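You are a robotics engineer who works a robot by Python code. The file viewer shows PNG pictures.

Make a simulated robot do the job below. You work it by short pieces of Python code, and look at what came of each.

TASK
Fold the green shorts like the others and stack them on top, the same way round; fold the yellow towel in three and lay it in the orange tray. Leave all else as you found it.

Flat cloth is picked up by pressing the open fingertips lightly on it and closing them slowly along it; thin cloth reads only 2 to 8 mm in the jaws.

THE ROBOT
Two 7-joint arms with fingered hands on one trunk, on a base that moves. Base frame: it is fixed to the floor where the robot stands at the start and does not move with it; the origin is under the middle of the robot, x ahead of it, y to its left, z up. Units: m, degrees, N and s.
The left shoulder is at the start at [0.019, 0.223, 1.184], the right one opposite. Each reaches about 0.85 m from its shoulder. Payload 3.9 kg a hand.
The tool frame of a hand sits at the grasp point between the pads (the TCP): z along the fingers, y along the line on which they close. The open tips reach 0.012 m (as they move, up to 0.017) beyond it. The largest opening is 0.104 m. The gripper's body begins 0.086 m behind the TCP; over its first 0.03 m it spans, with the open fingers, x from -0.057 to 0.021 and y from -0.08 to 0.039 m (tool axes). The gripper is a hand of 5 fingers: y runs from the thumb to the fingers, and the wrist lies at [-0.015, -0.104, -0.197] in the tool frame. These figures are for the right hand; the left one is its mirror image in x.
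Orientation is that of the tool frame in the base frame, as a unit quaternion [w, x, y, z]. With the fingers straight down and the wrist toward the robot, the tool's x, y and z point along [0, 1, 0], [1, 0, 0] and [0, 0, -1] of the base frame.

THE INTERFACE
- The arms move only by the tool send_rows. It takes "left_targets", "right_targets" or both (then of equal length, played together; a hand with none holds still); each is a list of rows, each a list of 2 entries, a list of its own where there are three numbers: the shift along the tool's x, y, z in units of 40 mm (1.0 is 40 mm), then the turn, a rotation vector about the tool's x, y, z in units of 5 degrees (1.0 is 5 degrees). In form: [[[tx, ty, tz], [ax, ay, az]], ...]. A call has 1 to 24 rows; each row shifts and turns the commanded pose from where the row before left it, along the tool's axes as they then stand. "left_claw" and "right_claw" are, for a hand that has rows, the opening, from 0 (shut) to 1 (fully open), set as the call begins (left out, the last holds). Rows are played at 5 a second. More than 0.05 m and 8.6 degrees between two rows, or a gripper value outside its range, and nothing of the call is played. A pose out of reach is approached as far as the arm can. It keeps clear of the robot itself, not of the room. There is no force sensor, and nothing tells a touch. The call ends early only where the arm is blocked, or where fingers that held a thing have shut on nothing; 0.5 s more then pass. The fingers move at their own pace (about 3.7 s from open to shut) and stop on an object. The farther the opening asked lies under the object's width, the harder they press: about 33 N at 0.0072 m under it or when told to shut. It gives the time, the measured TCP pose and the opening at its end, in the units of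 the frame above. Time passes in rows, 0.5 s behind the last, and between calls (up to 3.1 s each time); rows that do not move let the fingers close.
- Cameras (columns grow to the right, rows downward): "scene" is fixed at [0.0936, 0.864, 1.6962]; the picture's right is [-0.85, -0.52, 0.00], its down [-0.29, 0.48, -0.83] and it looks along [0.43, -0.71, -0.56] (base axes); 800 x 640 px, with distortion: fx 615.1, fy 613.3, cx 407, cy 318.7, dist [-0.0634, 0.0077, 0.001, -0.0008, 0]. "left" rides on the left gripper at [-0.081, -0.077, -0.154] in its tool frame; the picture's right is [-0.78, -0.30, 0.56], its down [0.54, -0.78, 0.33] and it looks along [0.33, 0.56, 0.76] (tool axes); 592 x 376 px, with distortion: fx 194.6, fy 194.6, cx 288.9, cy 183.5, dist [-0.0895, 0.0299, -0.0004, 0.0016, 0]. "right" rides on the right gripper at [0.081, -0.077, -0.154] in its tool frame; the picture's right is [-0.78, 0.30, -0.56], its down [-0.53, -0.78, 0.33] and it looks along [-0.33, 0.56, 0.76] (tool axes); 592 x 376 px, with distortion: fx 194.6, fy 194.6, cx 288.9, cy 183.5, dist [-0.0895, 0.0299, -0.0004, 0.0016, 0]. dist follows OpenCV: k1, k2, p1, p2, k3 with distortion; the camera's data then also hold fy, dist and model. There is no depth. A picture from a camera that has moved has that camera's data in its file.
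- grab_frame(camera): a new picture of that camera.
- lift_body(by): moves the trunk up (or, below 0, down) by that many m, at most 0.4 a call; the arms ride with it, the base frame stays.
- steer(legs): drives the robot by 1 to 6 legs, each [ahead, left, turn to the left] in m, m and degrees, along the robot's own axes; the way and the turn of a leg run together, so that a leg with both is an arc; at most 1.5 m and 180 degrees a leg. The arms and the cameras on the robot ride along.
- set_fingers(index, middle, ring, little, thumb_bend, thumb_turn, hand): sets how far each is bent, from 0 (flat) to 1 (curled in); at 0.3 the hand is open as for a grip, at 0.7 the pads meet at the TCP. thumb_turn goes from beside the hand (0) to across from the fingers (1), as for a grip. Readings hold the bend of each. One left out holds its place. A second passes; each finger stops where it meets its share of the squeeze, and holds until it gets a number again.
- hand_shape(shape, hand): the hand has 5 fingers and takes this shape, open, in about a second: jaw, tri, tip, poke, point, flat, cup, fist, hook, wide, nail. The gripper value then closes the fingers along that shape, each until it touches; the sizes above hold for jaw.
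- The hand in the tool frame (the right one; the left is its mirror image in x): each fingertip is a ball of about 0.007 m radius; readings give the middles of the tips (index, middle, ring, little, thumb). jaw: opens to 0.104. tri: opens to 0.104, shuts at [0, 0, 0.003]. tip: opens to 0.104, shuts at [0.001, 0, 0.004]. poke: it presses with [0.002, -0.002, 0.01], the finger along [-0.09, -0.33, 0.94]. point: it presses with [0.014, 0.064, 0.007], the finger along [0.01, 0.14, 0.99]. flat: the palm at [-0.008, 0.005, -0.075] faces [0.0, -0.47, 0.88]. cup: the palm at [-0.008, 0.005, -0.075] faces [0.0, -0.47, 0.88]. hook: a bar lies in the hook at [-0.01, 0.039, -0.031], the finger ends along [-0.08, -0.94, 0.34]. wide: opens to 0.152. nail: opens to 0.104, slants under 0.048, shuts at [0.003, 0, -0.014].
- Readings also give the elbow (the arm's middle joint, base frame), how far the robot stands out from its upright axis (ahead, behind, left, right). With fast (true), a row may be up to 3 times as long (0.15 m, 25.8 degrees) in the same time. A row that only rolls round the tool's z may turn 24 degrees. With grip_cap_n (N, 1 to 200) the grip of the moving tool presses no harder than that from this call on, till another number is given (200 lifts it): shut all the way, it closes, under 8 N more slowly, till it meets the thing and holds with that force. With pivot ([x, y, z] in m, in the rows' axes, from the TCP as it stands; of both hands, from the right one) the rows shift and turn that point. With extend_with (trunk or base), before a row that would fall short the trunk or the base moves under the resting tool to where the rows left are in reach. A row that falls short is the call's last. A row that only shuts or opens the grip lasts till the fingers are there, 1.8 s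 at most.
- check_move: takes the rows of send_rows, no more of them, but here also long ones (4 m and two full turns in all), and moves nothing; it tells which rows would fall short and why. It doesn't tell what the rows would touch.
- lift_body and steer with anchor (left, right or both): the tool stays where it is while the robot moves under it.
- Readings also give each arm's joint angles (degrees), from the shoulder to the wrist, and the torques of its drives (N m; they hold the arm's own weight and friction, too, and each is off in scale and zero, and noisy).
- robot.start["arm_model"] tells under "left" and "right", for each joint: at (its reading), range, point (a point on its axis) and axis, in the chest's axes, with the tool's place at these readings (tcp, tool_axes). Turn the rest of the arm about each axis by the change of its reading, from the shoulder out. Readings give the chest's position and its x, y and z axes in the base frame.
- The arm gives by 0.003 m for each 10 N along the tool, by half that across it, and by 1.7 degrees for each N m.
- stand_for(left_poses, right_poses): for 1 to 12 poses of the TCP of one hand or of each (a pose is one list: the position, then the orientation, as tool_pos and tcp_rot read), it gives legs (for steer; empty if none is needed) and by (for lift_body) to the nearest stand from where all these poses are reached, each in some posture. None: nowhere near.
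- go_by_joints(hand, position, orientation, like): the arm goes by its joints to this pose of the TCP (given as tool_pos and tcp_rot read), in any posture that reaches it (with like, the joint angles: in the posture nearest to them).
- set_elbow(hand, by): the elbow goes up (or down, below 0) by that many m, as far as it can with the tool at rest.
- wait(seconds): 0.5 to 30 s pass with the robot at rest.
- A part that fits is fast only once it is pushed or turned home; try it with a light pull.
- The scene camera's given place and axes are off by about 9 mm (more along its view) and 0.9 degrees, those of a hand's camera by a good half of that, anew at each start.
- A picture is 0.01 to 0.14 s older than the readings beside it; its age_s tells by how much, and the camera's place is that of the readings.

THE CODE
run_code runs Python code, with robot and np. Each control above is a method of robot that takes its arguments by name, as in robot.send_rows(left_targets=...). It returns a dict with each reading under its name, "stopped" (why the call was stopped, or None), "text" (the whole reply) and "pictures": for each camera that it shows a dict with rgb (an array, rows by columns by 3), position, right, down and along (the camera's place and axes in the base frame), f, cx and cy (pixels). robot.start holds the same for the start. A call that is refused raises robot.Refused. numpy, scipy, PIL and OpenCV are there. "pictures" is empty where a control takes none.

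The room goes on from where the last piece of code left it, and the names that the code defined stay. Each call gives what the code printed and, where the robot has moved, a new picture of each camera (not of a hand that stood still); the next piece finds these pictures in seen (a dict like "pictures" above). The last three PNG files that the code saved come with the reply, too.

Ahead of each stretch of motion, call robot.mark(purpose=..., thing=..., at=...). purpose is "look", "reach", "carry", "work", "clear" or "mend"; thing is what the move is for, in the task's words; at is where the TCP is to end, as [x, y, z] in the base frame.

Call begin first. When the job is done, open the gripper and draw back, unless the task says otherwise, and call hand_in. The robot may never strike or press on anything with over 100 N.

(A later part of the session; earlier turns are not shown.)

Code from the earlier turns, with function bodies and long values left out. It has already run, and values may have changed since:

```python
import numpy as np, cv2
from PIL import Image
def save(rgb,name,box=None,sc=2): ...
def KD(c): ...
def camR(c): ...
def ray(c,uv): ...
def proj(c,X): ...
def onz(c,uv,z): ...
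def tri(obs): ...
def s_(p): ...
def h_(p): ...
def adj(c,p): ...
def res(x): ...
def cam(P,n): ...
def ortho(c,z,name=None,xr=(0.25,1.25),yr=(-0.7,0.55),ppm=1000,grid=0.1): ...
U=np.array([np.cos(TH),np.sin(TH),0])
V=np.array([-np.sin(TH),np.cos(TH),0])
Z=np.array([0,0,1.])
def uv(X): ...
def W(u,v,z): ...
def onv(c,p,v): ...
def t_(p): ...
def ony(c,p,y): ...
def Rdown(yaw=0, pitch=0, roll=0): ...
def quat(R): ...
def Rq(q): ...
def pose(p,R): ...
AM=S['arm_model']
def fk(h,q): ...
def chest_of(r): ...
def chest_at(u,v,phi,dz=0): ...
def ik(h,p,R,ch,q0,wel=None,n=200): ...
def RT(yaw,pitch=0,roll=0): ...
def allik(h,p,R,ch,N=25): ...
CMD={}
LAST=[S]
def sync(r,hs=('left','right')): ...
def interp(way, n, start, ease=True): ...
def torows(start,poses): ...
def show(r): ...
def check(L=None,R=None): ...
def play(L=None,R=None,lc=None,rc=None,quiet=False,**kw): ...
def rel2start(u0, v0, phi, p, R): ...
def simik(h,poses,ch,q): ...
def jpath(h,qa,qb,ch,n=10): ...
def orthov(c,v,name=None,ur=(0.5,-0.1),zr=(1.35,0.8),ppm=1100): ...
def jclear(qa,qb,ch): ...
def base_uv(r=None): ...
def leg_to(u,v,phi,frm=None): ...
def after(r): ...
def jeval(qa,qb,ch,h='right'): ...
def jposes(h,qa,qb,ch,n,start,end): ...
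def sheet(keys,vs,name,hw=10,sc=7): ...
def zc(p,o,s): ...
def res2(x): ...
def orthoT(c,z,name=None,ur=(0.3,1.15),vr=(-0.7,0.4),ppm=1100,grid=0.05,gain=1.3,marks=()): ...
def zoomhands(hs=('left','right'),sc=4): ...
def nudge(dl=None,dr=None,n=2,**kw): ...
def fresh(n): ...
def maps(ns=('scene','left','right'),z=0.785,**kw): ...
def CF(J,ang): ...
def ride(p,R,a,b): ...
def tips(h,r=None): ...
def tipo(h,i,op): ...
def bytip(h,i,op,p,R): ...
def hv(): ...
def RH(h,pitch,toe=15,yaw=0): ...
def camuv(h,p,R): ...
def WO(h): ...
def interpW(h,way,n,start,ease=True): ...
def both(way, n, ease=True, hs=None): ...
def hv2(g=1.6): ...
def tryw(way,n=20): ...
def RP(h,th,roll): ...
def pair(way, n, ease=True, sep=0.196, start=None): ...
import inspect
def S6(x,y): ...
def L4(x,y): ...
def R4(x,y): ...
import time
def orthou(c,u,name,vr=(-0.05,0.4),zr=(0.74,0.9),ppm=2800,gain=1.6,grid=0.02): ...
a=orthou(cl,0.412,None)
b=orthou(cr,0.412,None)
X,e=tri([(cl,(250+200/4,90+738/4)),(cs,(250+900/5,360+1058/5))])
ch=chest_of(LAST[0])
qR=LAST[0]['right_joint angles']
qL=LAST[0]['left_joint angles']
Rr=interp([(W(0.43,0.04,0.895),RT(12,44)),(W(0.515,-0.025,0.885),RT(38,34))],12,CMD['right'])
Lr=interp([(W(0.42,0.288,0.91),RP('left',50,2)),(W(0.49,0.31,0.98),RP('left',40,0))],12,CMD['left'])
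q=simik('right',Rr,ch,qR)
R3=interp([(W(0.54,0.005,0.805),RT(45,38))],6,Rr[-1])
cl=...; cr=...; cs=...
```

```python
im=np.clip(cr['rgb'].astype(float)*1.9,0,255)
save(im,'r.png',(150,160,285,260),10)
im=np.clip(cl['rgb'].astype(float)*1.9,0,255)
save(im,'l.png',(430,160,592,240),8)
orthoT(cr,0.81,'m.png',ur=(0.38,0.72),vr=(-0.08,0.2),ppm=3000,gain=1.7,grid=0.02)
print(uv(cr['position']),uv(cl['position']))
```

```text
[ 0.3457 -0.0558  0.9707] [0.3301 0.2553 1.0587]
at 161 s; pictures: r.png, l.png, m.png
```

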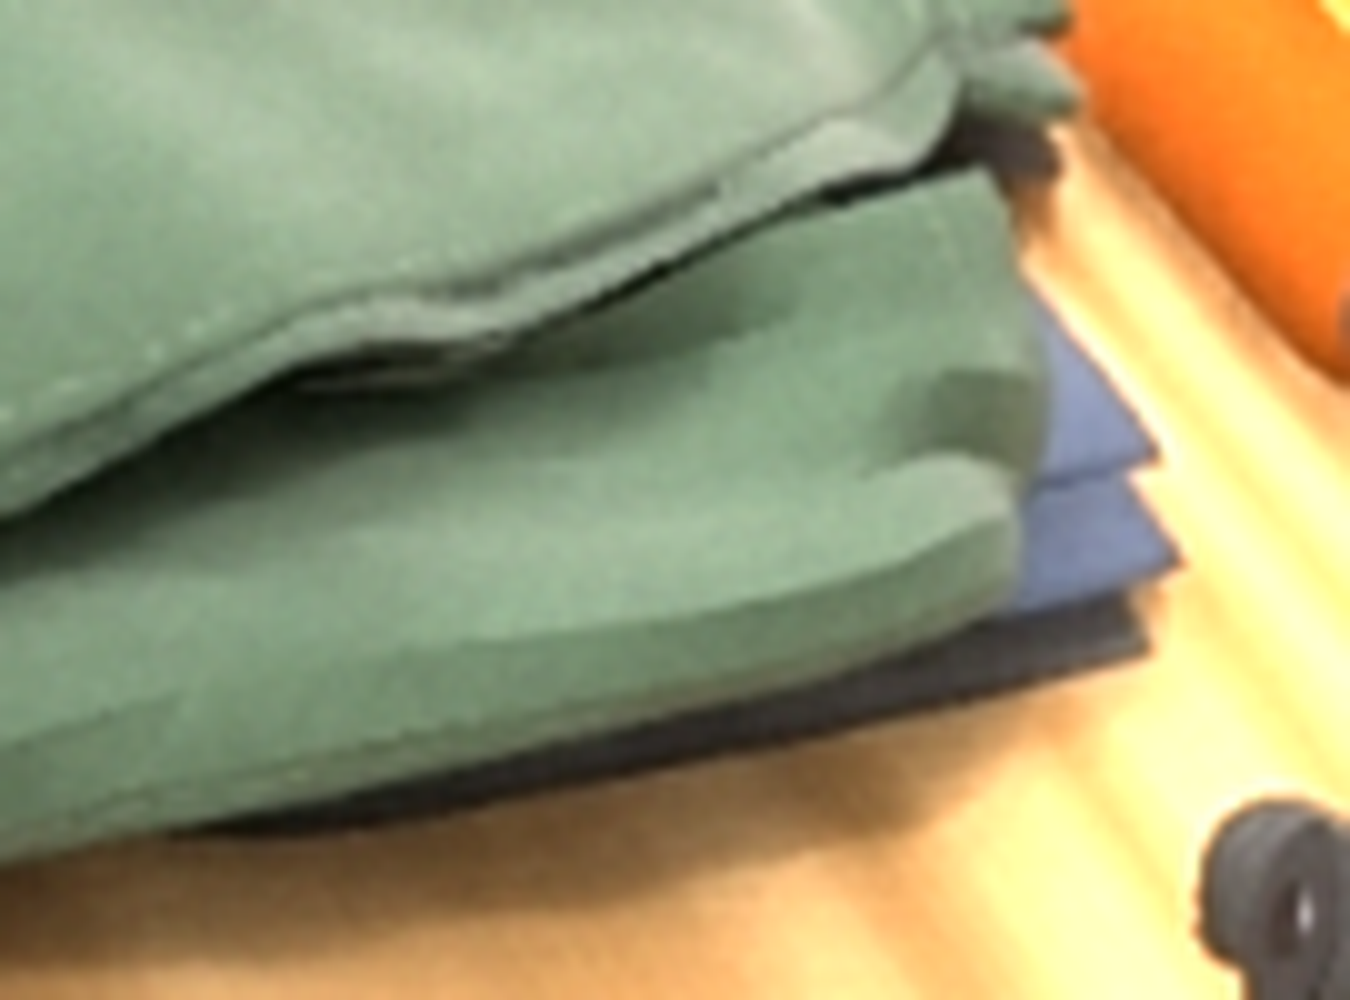

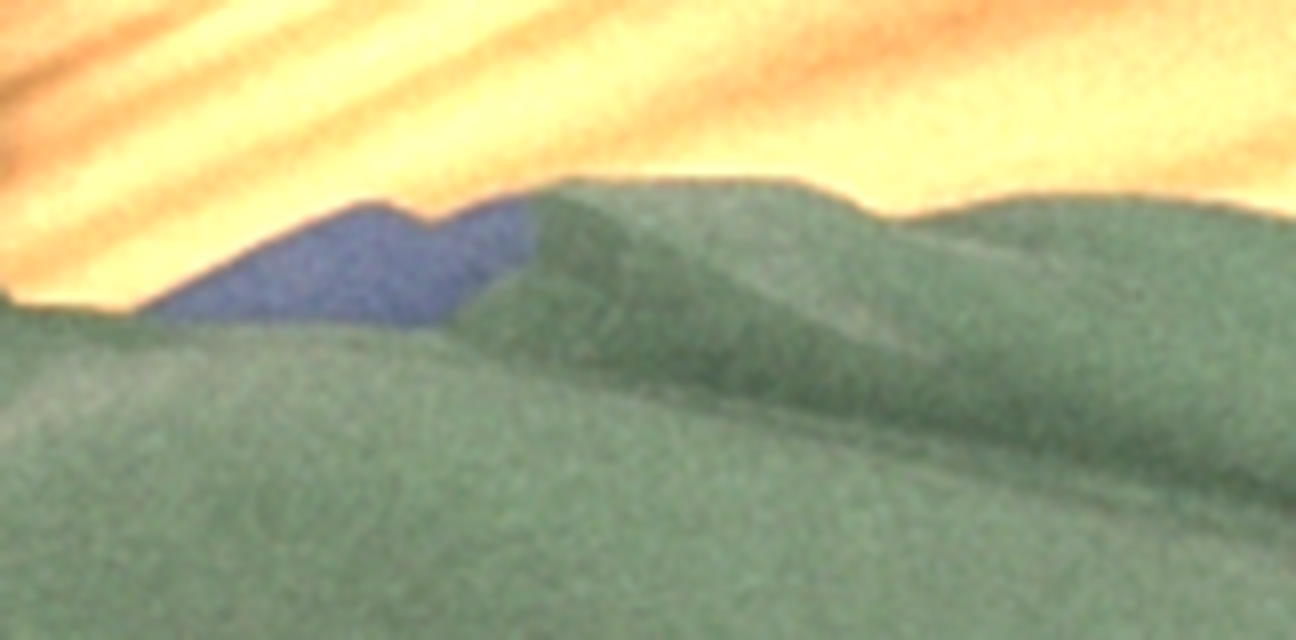

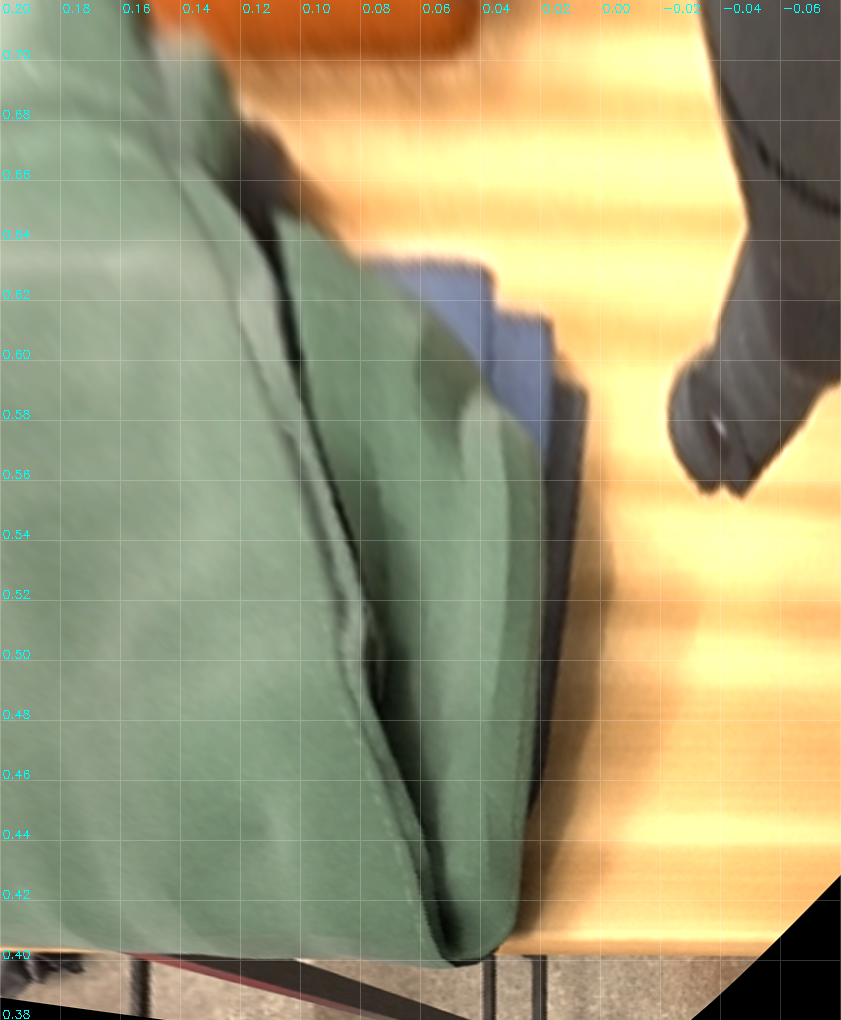

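```python
R10=lambda x,y:(150+x/10,160+y/10); L8=lambda x,y:(430+x/8,160+y/8); S10=lambda x,y:(380+x/10,405+y/10)
for nm,o in dict(peak=[(cr,R10(980,170)),(cl,L8(570,183)),(cs,S10(360,255))],
   second=[(cr,R10(1030,350)),(cl,L8(795,183)),(cs,S10(430,238))],
   bump=[(cr,R10(975,460)),(cl,L8(1030,198)),(cs,S10(550,222))],
   bluecorner=[(cr,R10(1183,562)),(cs,S10(187,230))],
   blue2=[(cr,R10(1160,458)),(cl,L8(372,203)),(cs,S10(90,258))]).items():
    X,e=tri(o); print(nm,uv(X),e)
for p in [(1015,590),(900,660),(600,745),(300,805),(50,860)]:
    print(p,[np.round(uv(onz(cr,R10(*p),z)),3) for z in (0.8,0.815,0.83)])
```

```text
peak [0.5661 0.0635 0.8518] [0.0012, 0.0011, 0.0001]
second [0.5617 0.0394 0.8398] [0.0034, 0.0021, 0.002]
bump [0.5432 0.0269 0.8372] [0.001, 0.0021, 0.0018]
bluecorner [0.6275 0.0206 0.7993] [0.002, 0.002]
blue2 [0.6405 0.0402 0.8019] [0.0017, 0.0008, 0.0013]
(1015, 590) [array([0.586, 0.025, 0.8  ]), array([0.565, 0.018, 0.815]), array([0.544, 0.011, 0.83 ])]
(900, 660) [array([0.555, 0.021, 0.8  ]), array([0.537, 0.014, 0.815]), array([0.518, 0.007, 0.83 ])]
(600, 745) [array([0.503, 0.023, 0.8  ]), array([0.49 , 0.016, 0.815]), array([0.476, 0.009, 0.83 ])]
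(300, 805) [array([0.467, 0.027, 0.8  ]), array([0.457, 0.02 , 0.815]), array([0.446, 0.013, 0.83 ])]
(50, 860) [array([0.443, 0.03 , 0.8  ]), array([0.435, 0.022, 0.815]), array([0.426, 0.015, 0.83 ])]
at 161 s; pictures: none, as the robot has not moved
```

```python
Rg=RT(58,38)
Rr=interp([(W(0.516,0.012,0.862),RT(54,37)),(W(0.518,0.021,0.84),Rg),(W(0.518,0.021,0.818),Rg)],8,CMD['right'])
simik('right',Rr,chest_of(LAST[0]),LAST[0]['right_joint angles'])
if check(None,Rr):
    r=play(None,Rr,quiet=True)
    cr=fresh('right'); save(np.clip(cr['rgb']*1.5,0,255),'r0.png',(120,110,400,330),4)
    r=play(None,[CMD['right']]*9,None,0.0)
    cr=fresh('right'); save(np.clip(cr['rgb']*1.5,0,255),'r.png',(120,110,400,330),4)
    cs=fresh('scene'); save(cs['rgb'],'s.png',(370,380,510,490),8)
    print(tips('right'))
```

```text
right 0 [ 58.  39. -80.  99.  16. -15.  49.] 0.0 0.0 elbow [ 0.1751 -0.3817  1.0384] wrist [ 0.3738 -0.159   0.9857]
right 3 [ 64.  36. -91.  91.  19.  -0.  48.] 0.0 0.0 elbow [ 0.1998 -0.3705  1.0584] wrist [ 0.3979 -0.1609  0.9653]
right 6 [ 65.  30. -97.  78.  17.  15.  49.] 0.0 0.0 elbow [ 0.2196 -0.3431  1.0522] wrist [ 0.4227 -0.1598  0.9219]
right 7 [ 64.  29. -97.  76.  17.  16.  48.] 0.0 0.0 elbow [ 0.2185 -0.3384  1.0441] wrist [ 0.4227 -0.1598  0.9092]
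every row is in reach
t 166.7 base [-0.0132, 0.0545, -1.5] chest [-0.0348, 0.0589, 1.1858]
left uvz [0.4894, 0.308, 0.9802] err mm [-0.3, -2.1, 0.2] [0.1, 0.1, -0.0] open 0.032 elbow [0.0485 0.5118 0.956 ] 
   q [-9.6, 45.1, 5.8, 133.7, 9.8, -44.8, 45.6] tq [4.52, 8.69, 5.08, 5.29, -0.23, 0.88, -0.24]
right uvz [0.5179, 0.0201, 0.8179] err mm [0.0, -0.9, -0.1] [-0.2, -0.1, -0.0] open 0.0 elbow [ 0.2199 -0.3412  1.046 ] 
   q [64.2, 29.1, -97.7, 76.3, 19.2, 15.4, 46.1] tq [16.96, 0.64, 5.18, 1.78, 0.15, 0.43, 0.01]
[[ 0.5149  0.0307  0.8172]
 [ 0.5281  0.0217  0.8162]
 [ 0.542   0.0059  0.8174]
 [ 0.5511 -0.0082  0.828 ]
 [ 0.5145  0.016   0.8104]]
at 167 s; pictures: scene, right, r0.png, r.png, s.png
```

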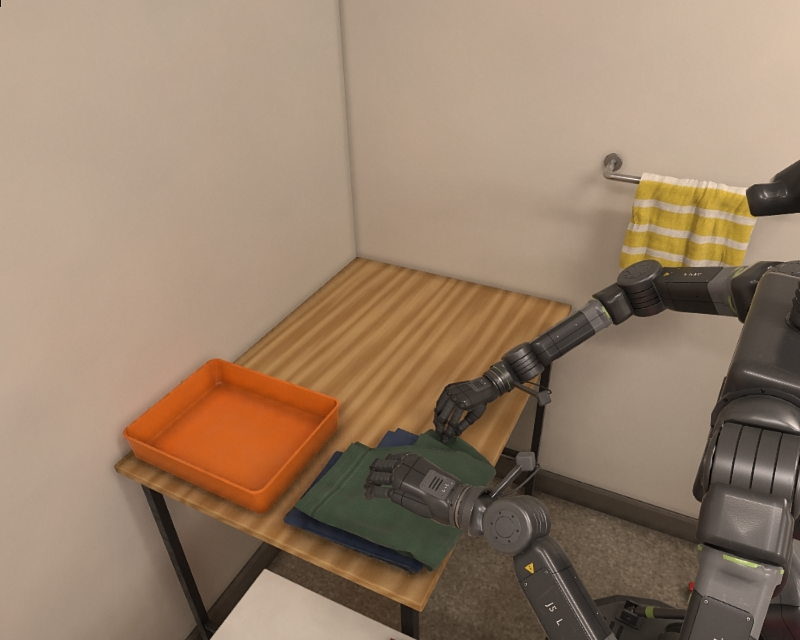

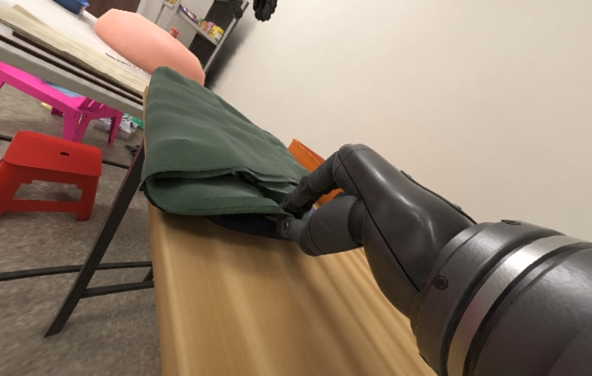

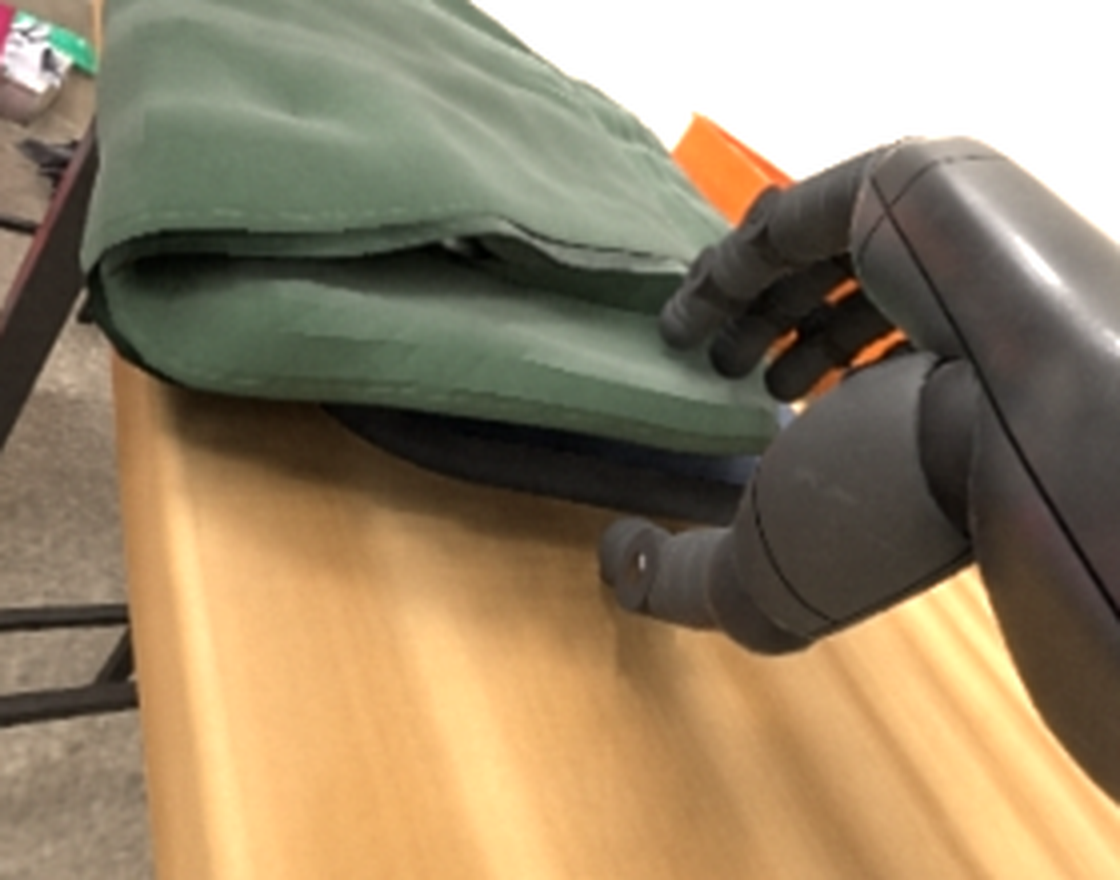

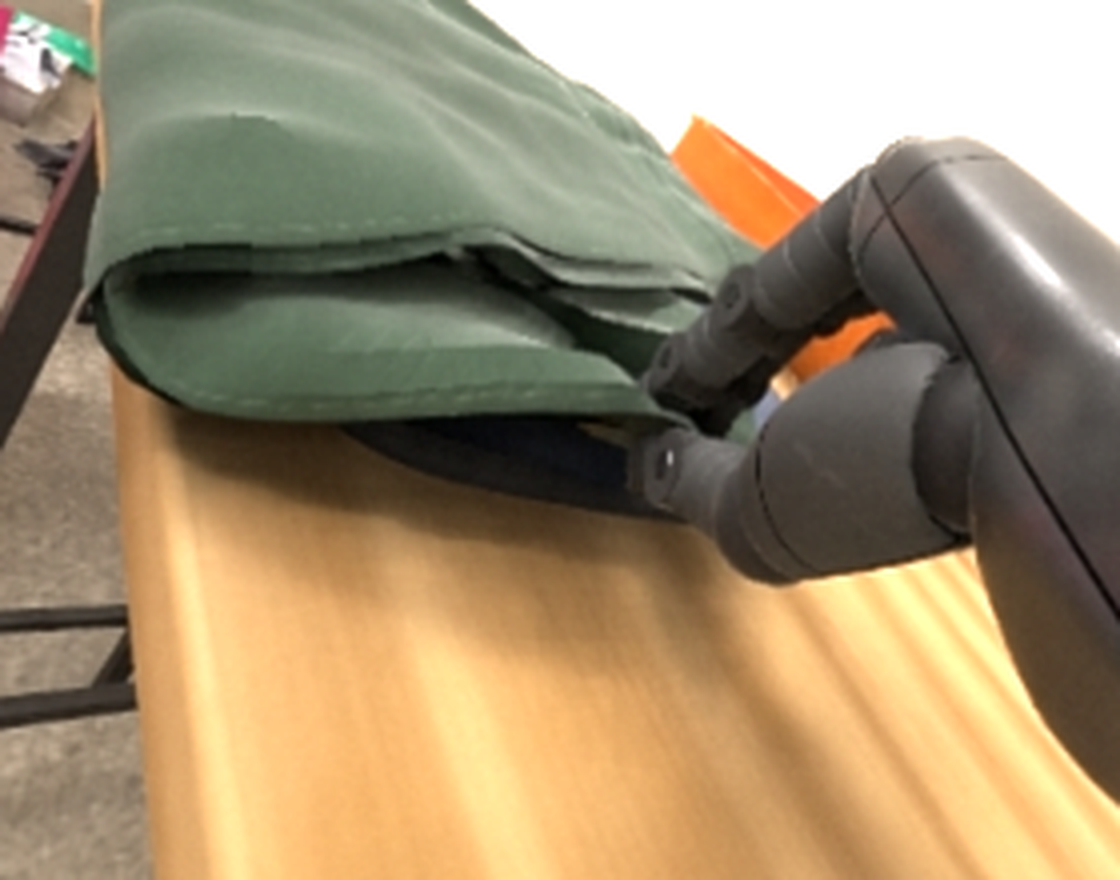

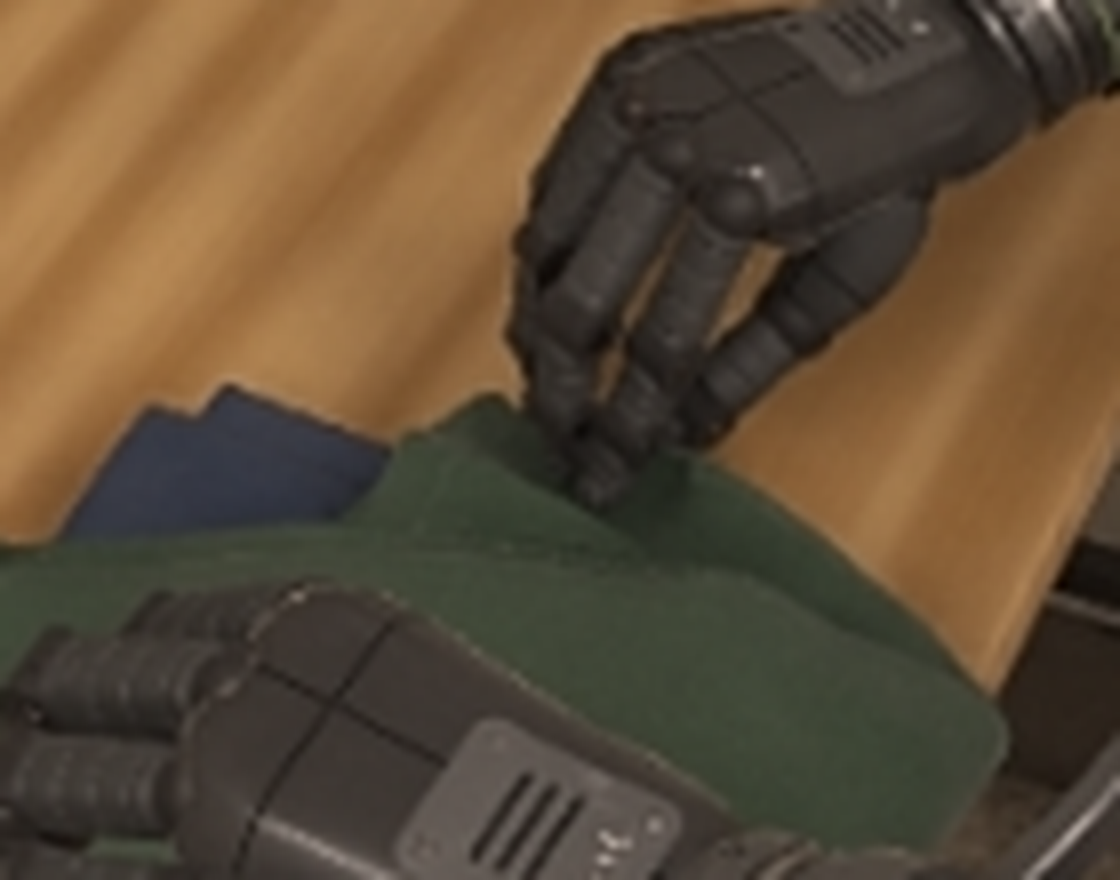

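```python
Rr=interp([(W(0.53,0.012,0.822),RT(56,38)),(W(0.553,-0.002,0.820),RT(58,38))],6,CMD['right'])
r=play(None,Rr)
cr=fresh('right'); save(np.clip(cr['rgb']*1.5,0,255),'r.png',(80,100,380,330),4)
cs=fresh('scene'); save(cs['rgb'],'s.png',(340,380,510,520),7)
cl=fresh('left'); orthoT(cl,0.815,'m.png',ur=(0.36,0.8),vr=(-0.08,0.42),ppm=2000)
```

```text
t 168.4 base [-0.0132, 0.0545, -1.5] chest [-0.0348, 0.059, 1.1857]
left uvz [0.4894, 0.3081, 0.9802] err mm [-0.4, -2.0, 0.2] [0.1, 0.1, -0.0] open 0.032 elbow [0.0485 0.5118 0.956 ] 
   q [-9.6, 45.1, 5.8, 133.7, 9.8, -44.8, 45.6] tq [4.38, 9.07, 5.12, 5.26, -0.21, 0.86, -0.22]
right uvz [0.5524, -0.0026, 0.8201] err mm [-0.5, -0.7, 0.1] [-0.2, -0.1, -0.2] open 0.0 elbow [ 0.2352 -0.3298  1.06  ] 
   q [68.0, 26.4, -101.7, 66.6, 19.0, 22.9, 51.0] tq [20.35, 1.0, 5.51, -0.16, 0.33, 0.19, -0.02]
at 169 s; pictures: scene, right, r.png, s.png, m.png
```

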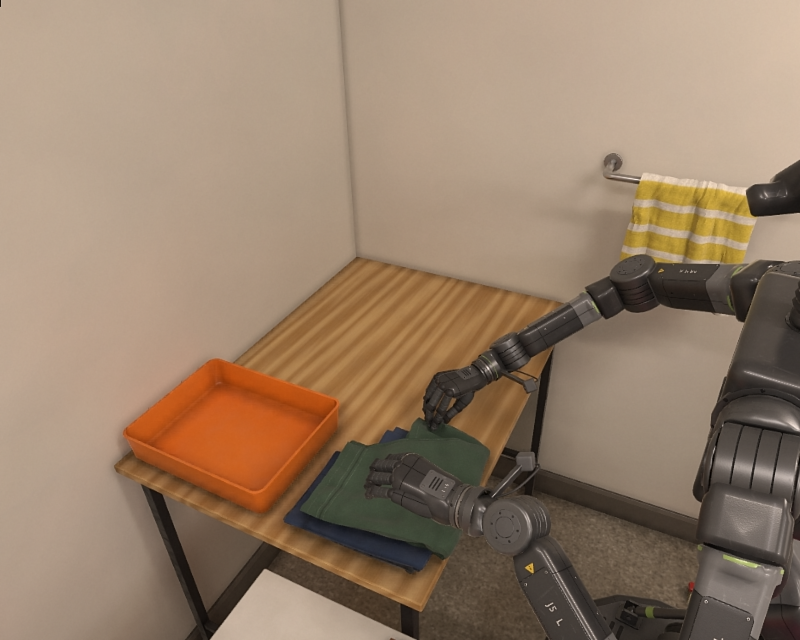

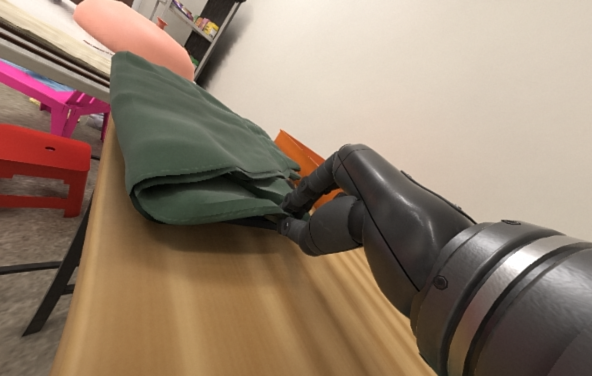

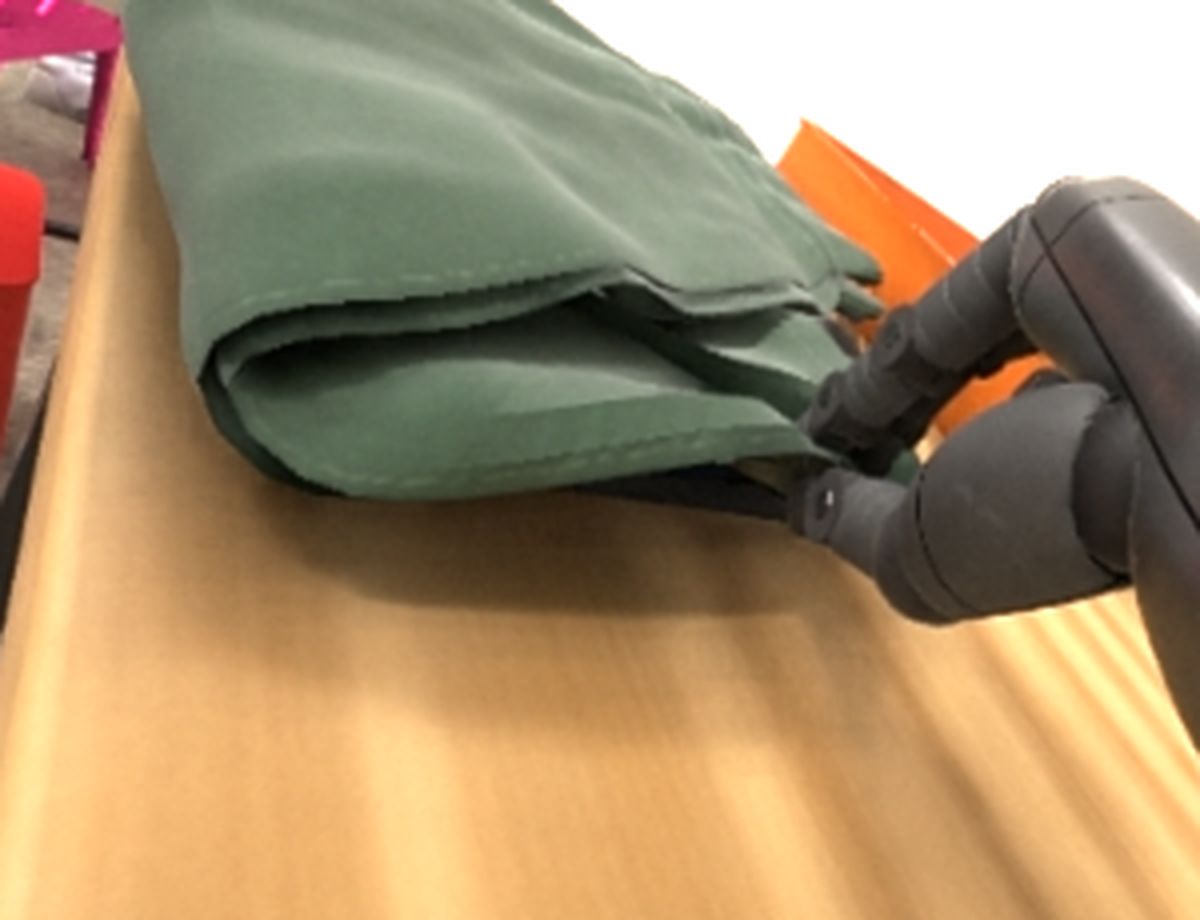

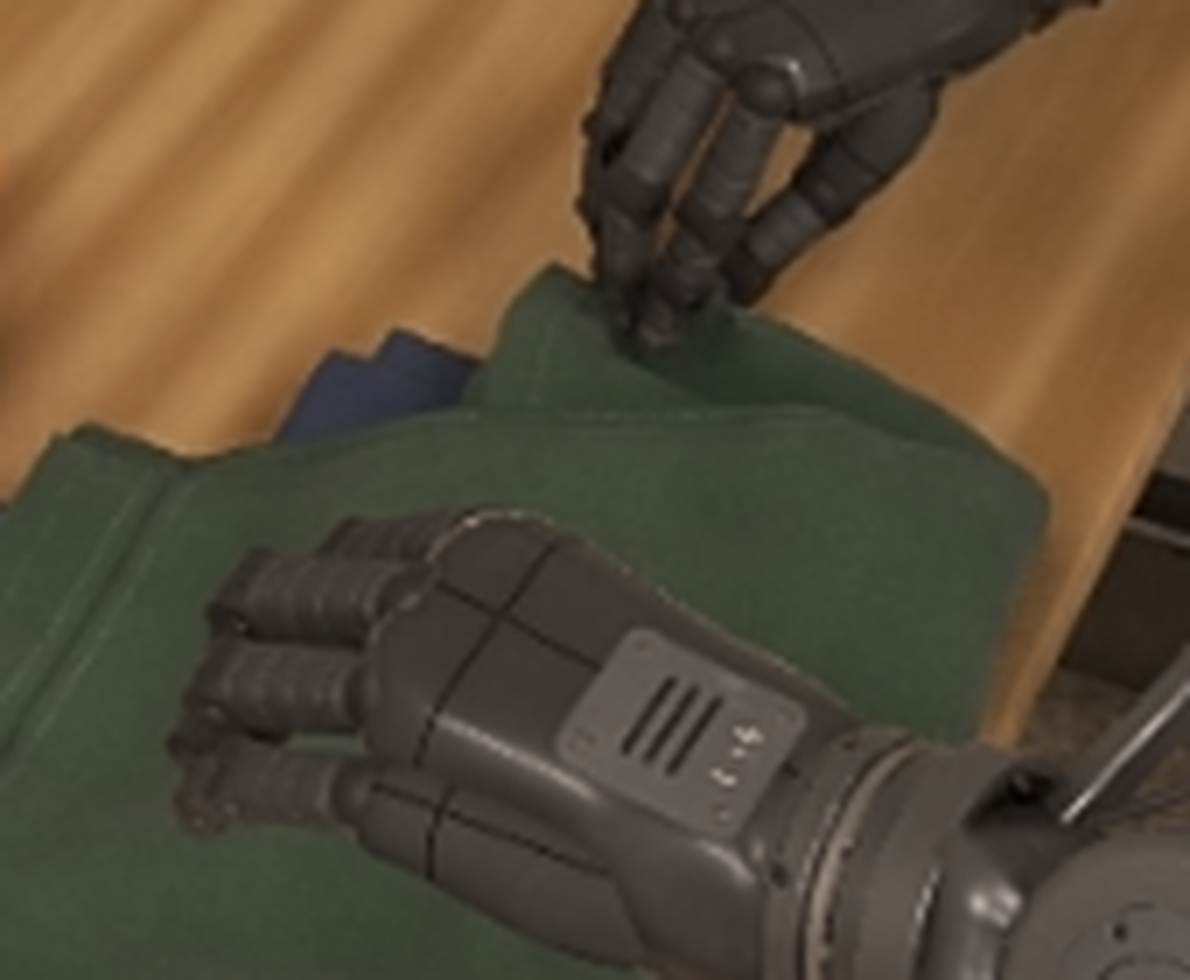

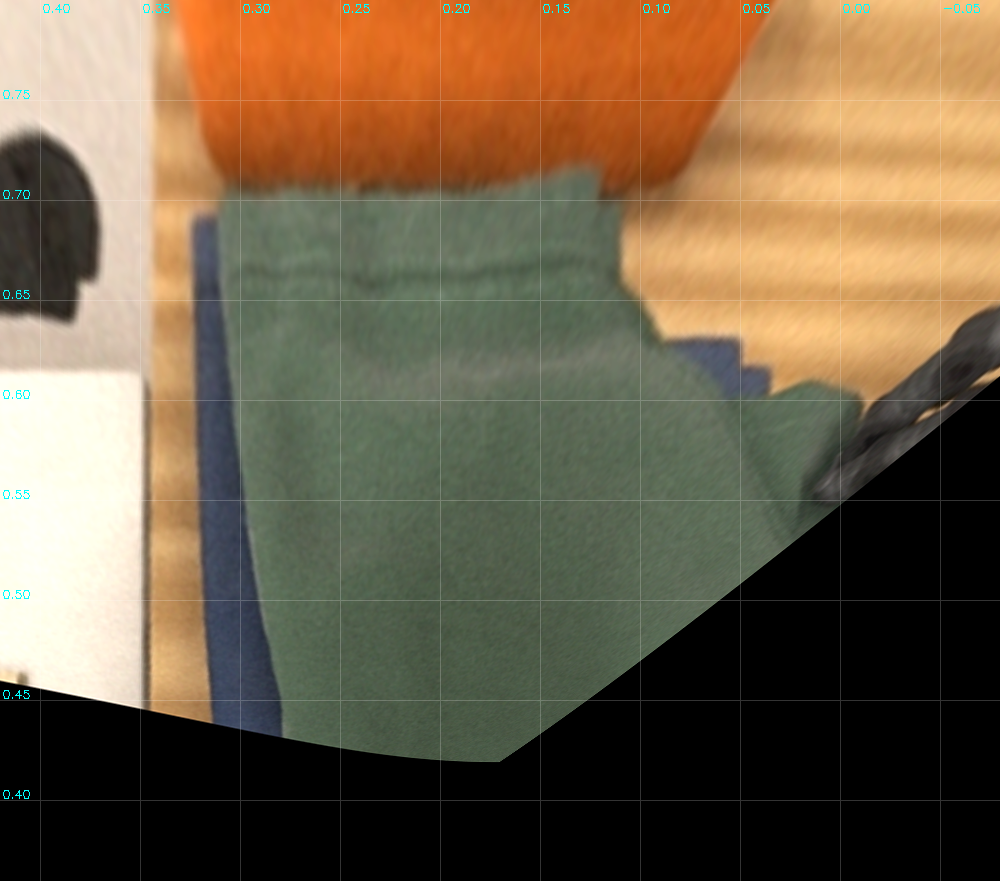

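```python
orthoT(cs,0.81,'m0.png',ur=(0.36,0.8),vr=(-0.08,0.42),ppm=2000)
Lr=interp([(W(0.43,0.29,0.92),RP('left',50,0)),(W(0.385,0.265,0.85),RP('left',60,0)),(W(0.385,0.262,0.818),RP('left',62,0))],12,CMD['left'])
simik('left',Lr,chest_of(LAST[0]),LAST[0]['left_joint angles'])
if check(Lr,None):
    robot.mark(purpose='mend',thing='green shorts',at=[float(x) for x in W(0.434,0.258,0.813)])
    r=play(Lr,None,0.36,None)
    cs,cl,cr=fresh('scene'),fresh('left'),fresh('right')
    orthoT(cs,0.81,'m.png',ur=(0.36,0.8),vr=(-0.08,0.42),ppm=2000)
    orthou(cl,0.42,'f.png')
    print(tips('left'))
```

```text
left 0 [-12.  42.   6. 134.   6. -42.  45.] 0.0 0.0 elbow [0.0331 0.505  0.9455] wrist [0.2769 0.3564 1.0468]
left 3 [-23.  30.   7. 135.  -6. -28.  43.] 0.0 0.0 elbow [-0.0359  0.4578  0.9196] wrist [0.2359 0.3449 0.9914]
left 6 [-32.  13.   7. 128. -17.  -5.  38.] 0.0 0.0 elbow [-0.1044  0.3781  0.9074] wrist [0.1943 0.3284 0.9175]
left 9 [-34.   1.   9. 118. -20.  17.  31.] 0.0 0.0 elbow [-0.1304  0.3145  0.9072] wrist [0.1668 0.3135 0.848 ]
left 11 [-32.  -1.  10. 111. -20.  24.  29.] 0.0 0.0 elbow [-0.1236  0.3003  0.9017] wrist [0.1667 0.311  0.8157]
every row is in reach
t 172.0 base [-0.0132, 0.0545, -1.5] chest [-0.0357, 0.0579, 1.1857]
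left uvz [0.3846, 0.2599, 0.8183] err mm [-0.1, -2.2, 0.3] [0.1, -0.0, 0.2] open 0.037 elbow [-0.1234  0.2943  0.902 ] 
   q [-32.1, -1.5, 10.2, 111.0, -21.2, 24.2, 30.0] tq [-0.96, 1.85, 0.88, 7.24, 0.48, 0.98, -0.17]
right uvz [0.5523, -0.0031, 0.8207] err mm [-0.6, -1.2, 0.7] [-0.0, -0.1, -0.3] open 0.0 elbow [ 0.2353 -0.3288  1.06  ] 
   q [68.1, 26.3, -101.7, 66.5, 19.0, 22.8, 51.1] tq [19.22, 1.32, 5.54, 0.42, 0.31, 0.21, -0.06]
[[0.3993 0.2535 0.8387]
 [0.4018 0.2697 0.8375]
 [0.4022 0.2868 0.8397]
 [0.3937 0.3049 0.8451]
 [0.3754 0.2593 0.7939]]
at 172 s; pictures: scene, left, m0.png, m.png, f.png
```

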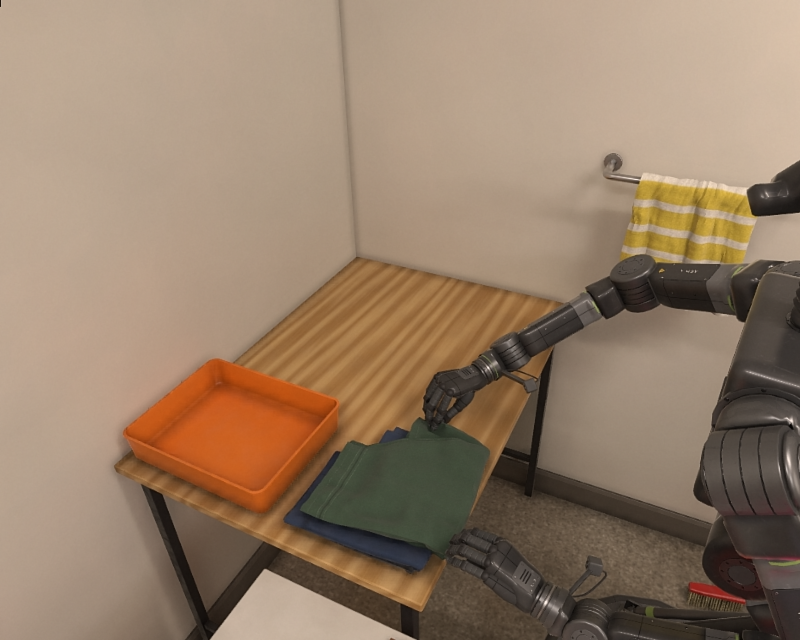

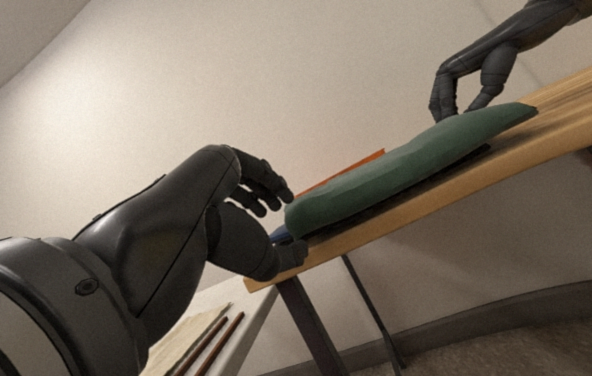

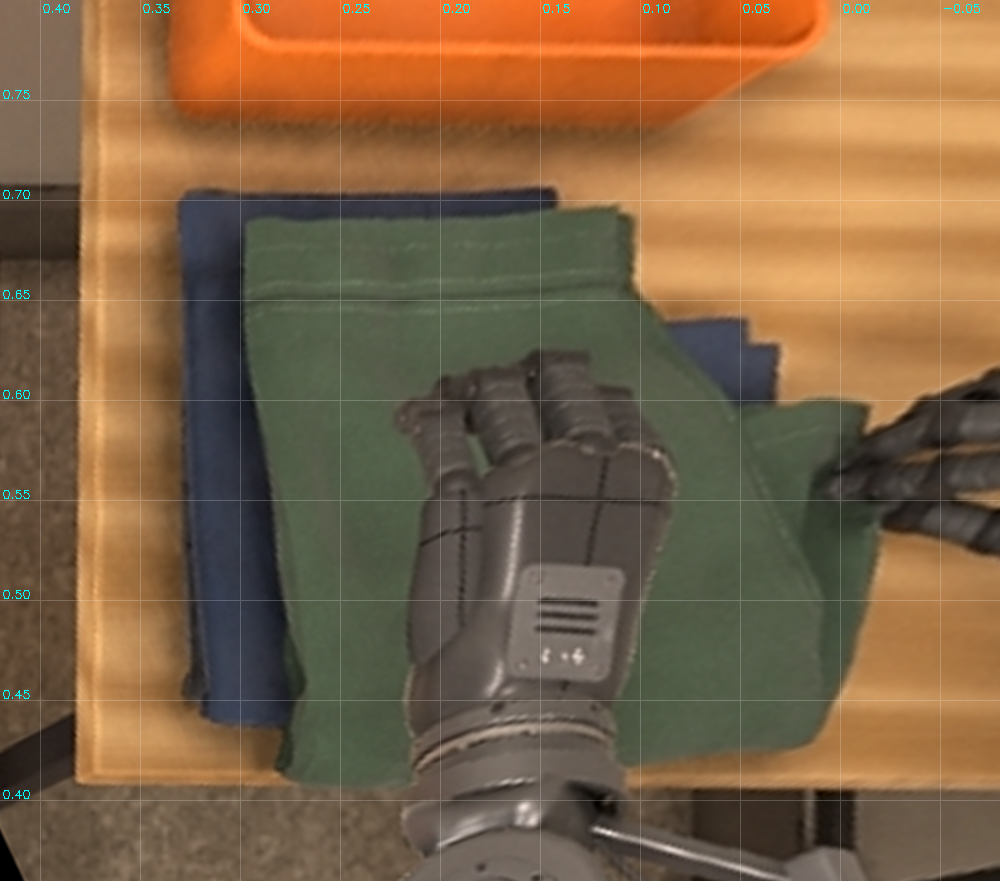

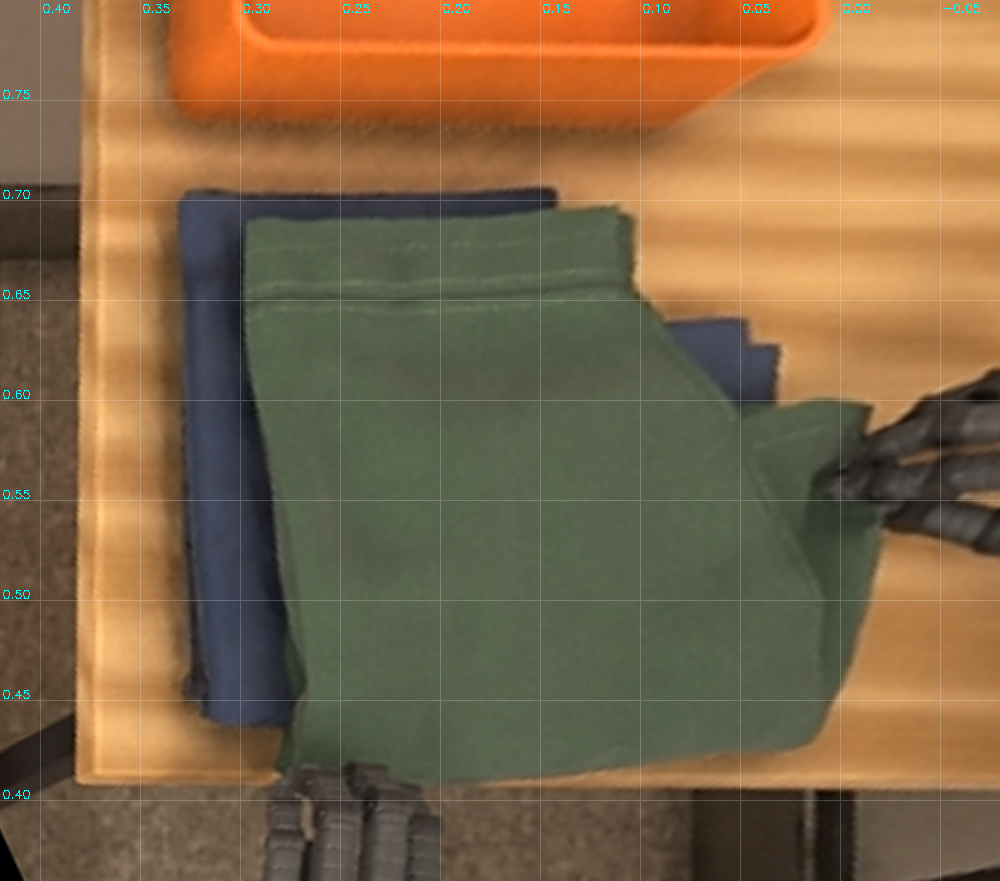

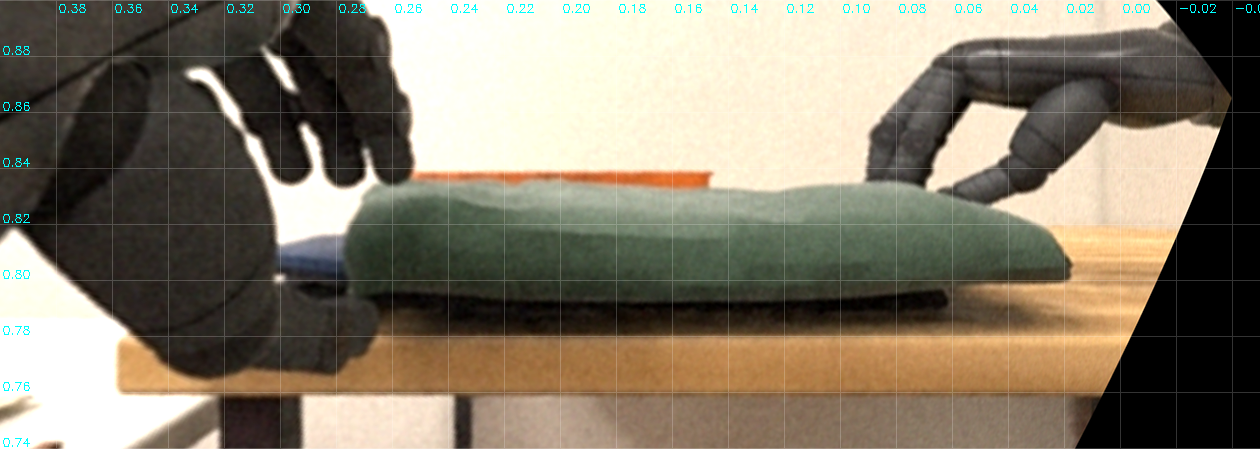

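```python
Rl=RP('left',62,0)
Lr=interp([(W(0.40,0.258,0.8195),Rl),(W(0.435,0.257,0.8192),Rl)],5,CMD['left'])
r=play(Lr,None,0.44,None,quiet=True); print(tips('left'))
cl=fresh('left'); save(np.clip(cl['rgb']*1.6,0,255),'l0.png',(220,140,440,310),4)
Lc=interp([(W(0.433,0.257,0.821),Rl)],8,CMD['left'],False)
r=play(Lc,None,0.0,None); print(tips('left'))
cl=fresh('left'); save(np.clip(cl['rgb']*1.6,0,255),'l.png',(220,140,440,310),4)
cs=fresh('scene'); orthoT(cs,0.81,'m.png',ur=(0.36,0.8),vr=(-0.08,0.42),ppm=2000)
```

```text
[[0.4519 0.2492 0.8434]
 [0.4542 0.2652 0.8433]
 [0.4538 0.283  0.8424]
 [0.4466 0.3003 0.8503]
 [0.4228 0.2546 0.7909]]
t 177.9 base [-0.0132, 0.0545, -1.5] chest [-0.0353, 0.0579, 1.1857]
left uvz [0.4333, 0.2548, 0.8217] err mm [0.5, -2.2, 0.7] [0.1, -0.0, 0.2] open 0.0 elbow [-0.0816  0.2998  0.882 ] 
   q [-24.1, 0.6, 8.7, 107.6, -21.3, 19.2, 30.4] tq [0.01, 1.03, 0.63, 7.59, 0.33, 0.82, -0.28]
right uvz [0.5526, -0.0032, 0.8206] err mm [-0.3, -1.2, 0.6] [-0.2, -0.1, -0.2] open 0.0 elbow [ 0.2352 -0.3298  1.06  ] 
   q [68.1, 26.3, -101.7, 66.5, 19.0, 22.8, 51.1] tq [19.33, 1.38, 5.65, 0.24, 0.35, 0.25, -0.08]
[[0.4407 0.2465 0.8272]
 [0.4427 0.2623 0.8234]
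 [0.4372 0.2816 0.8186]
 [0.4307 0.2989 0.8255]
 [0.4323 0.2526 0.8107]]
at 178 s; pictures: scene, left, l0.png, l.png, m.png
```

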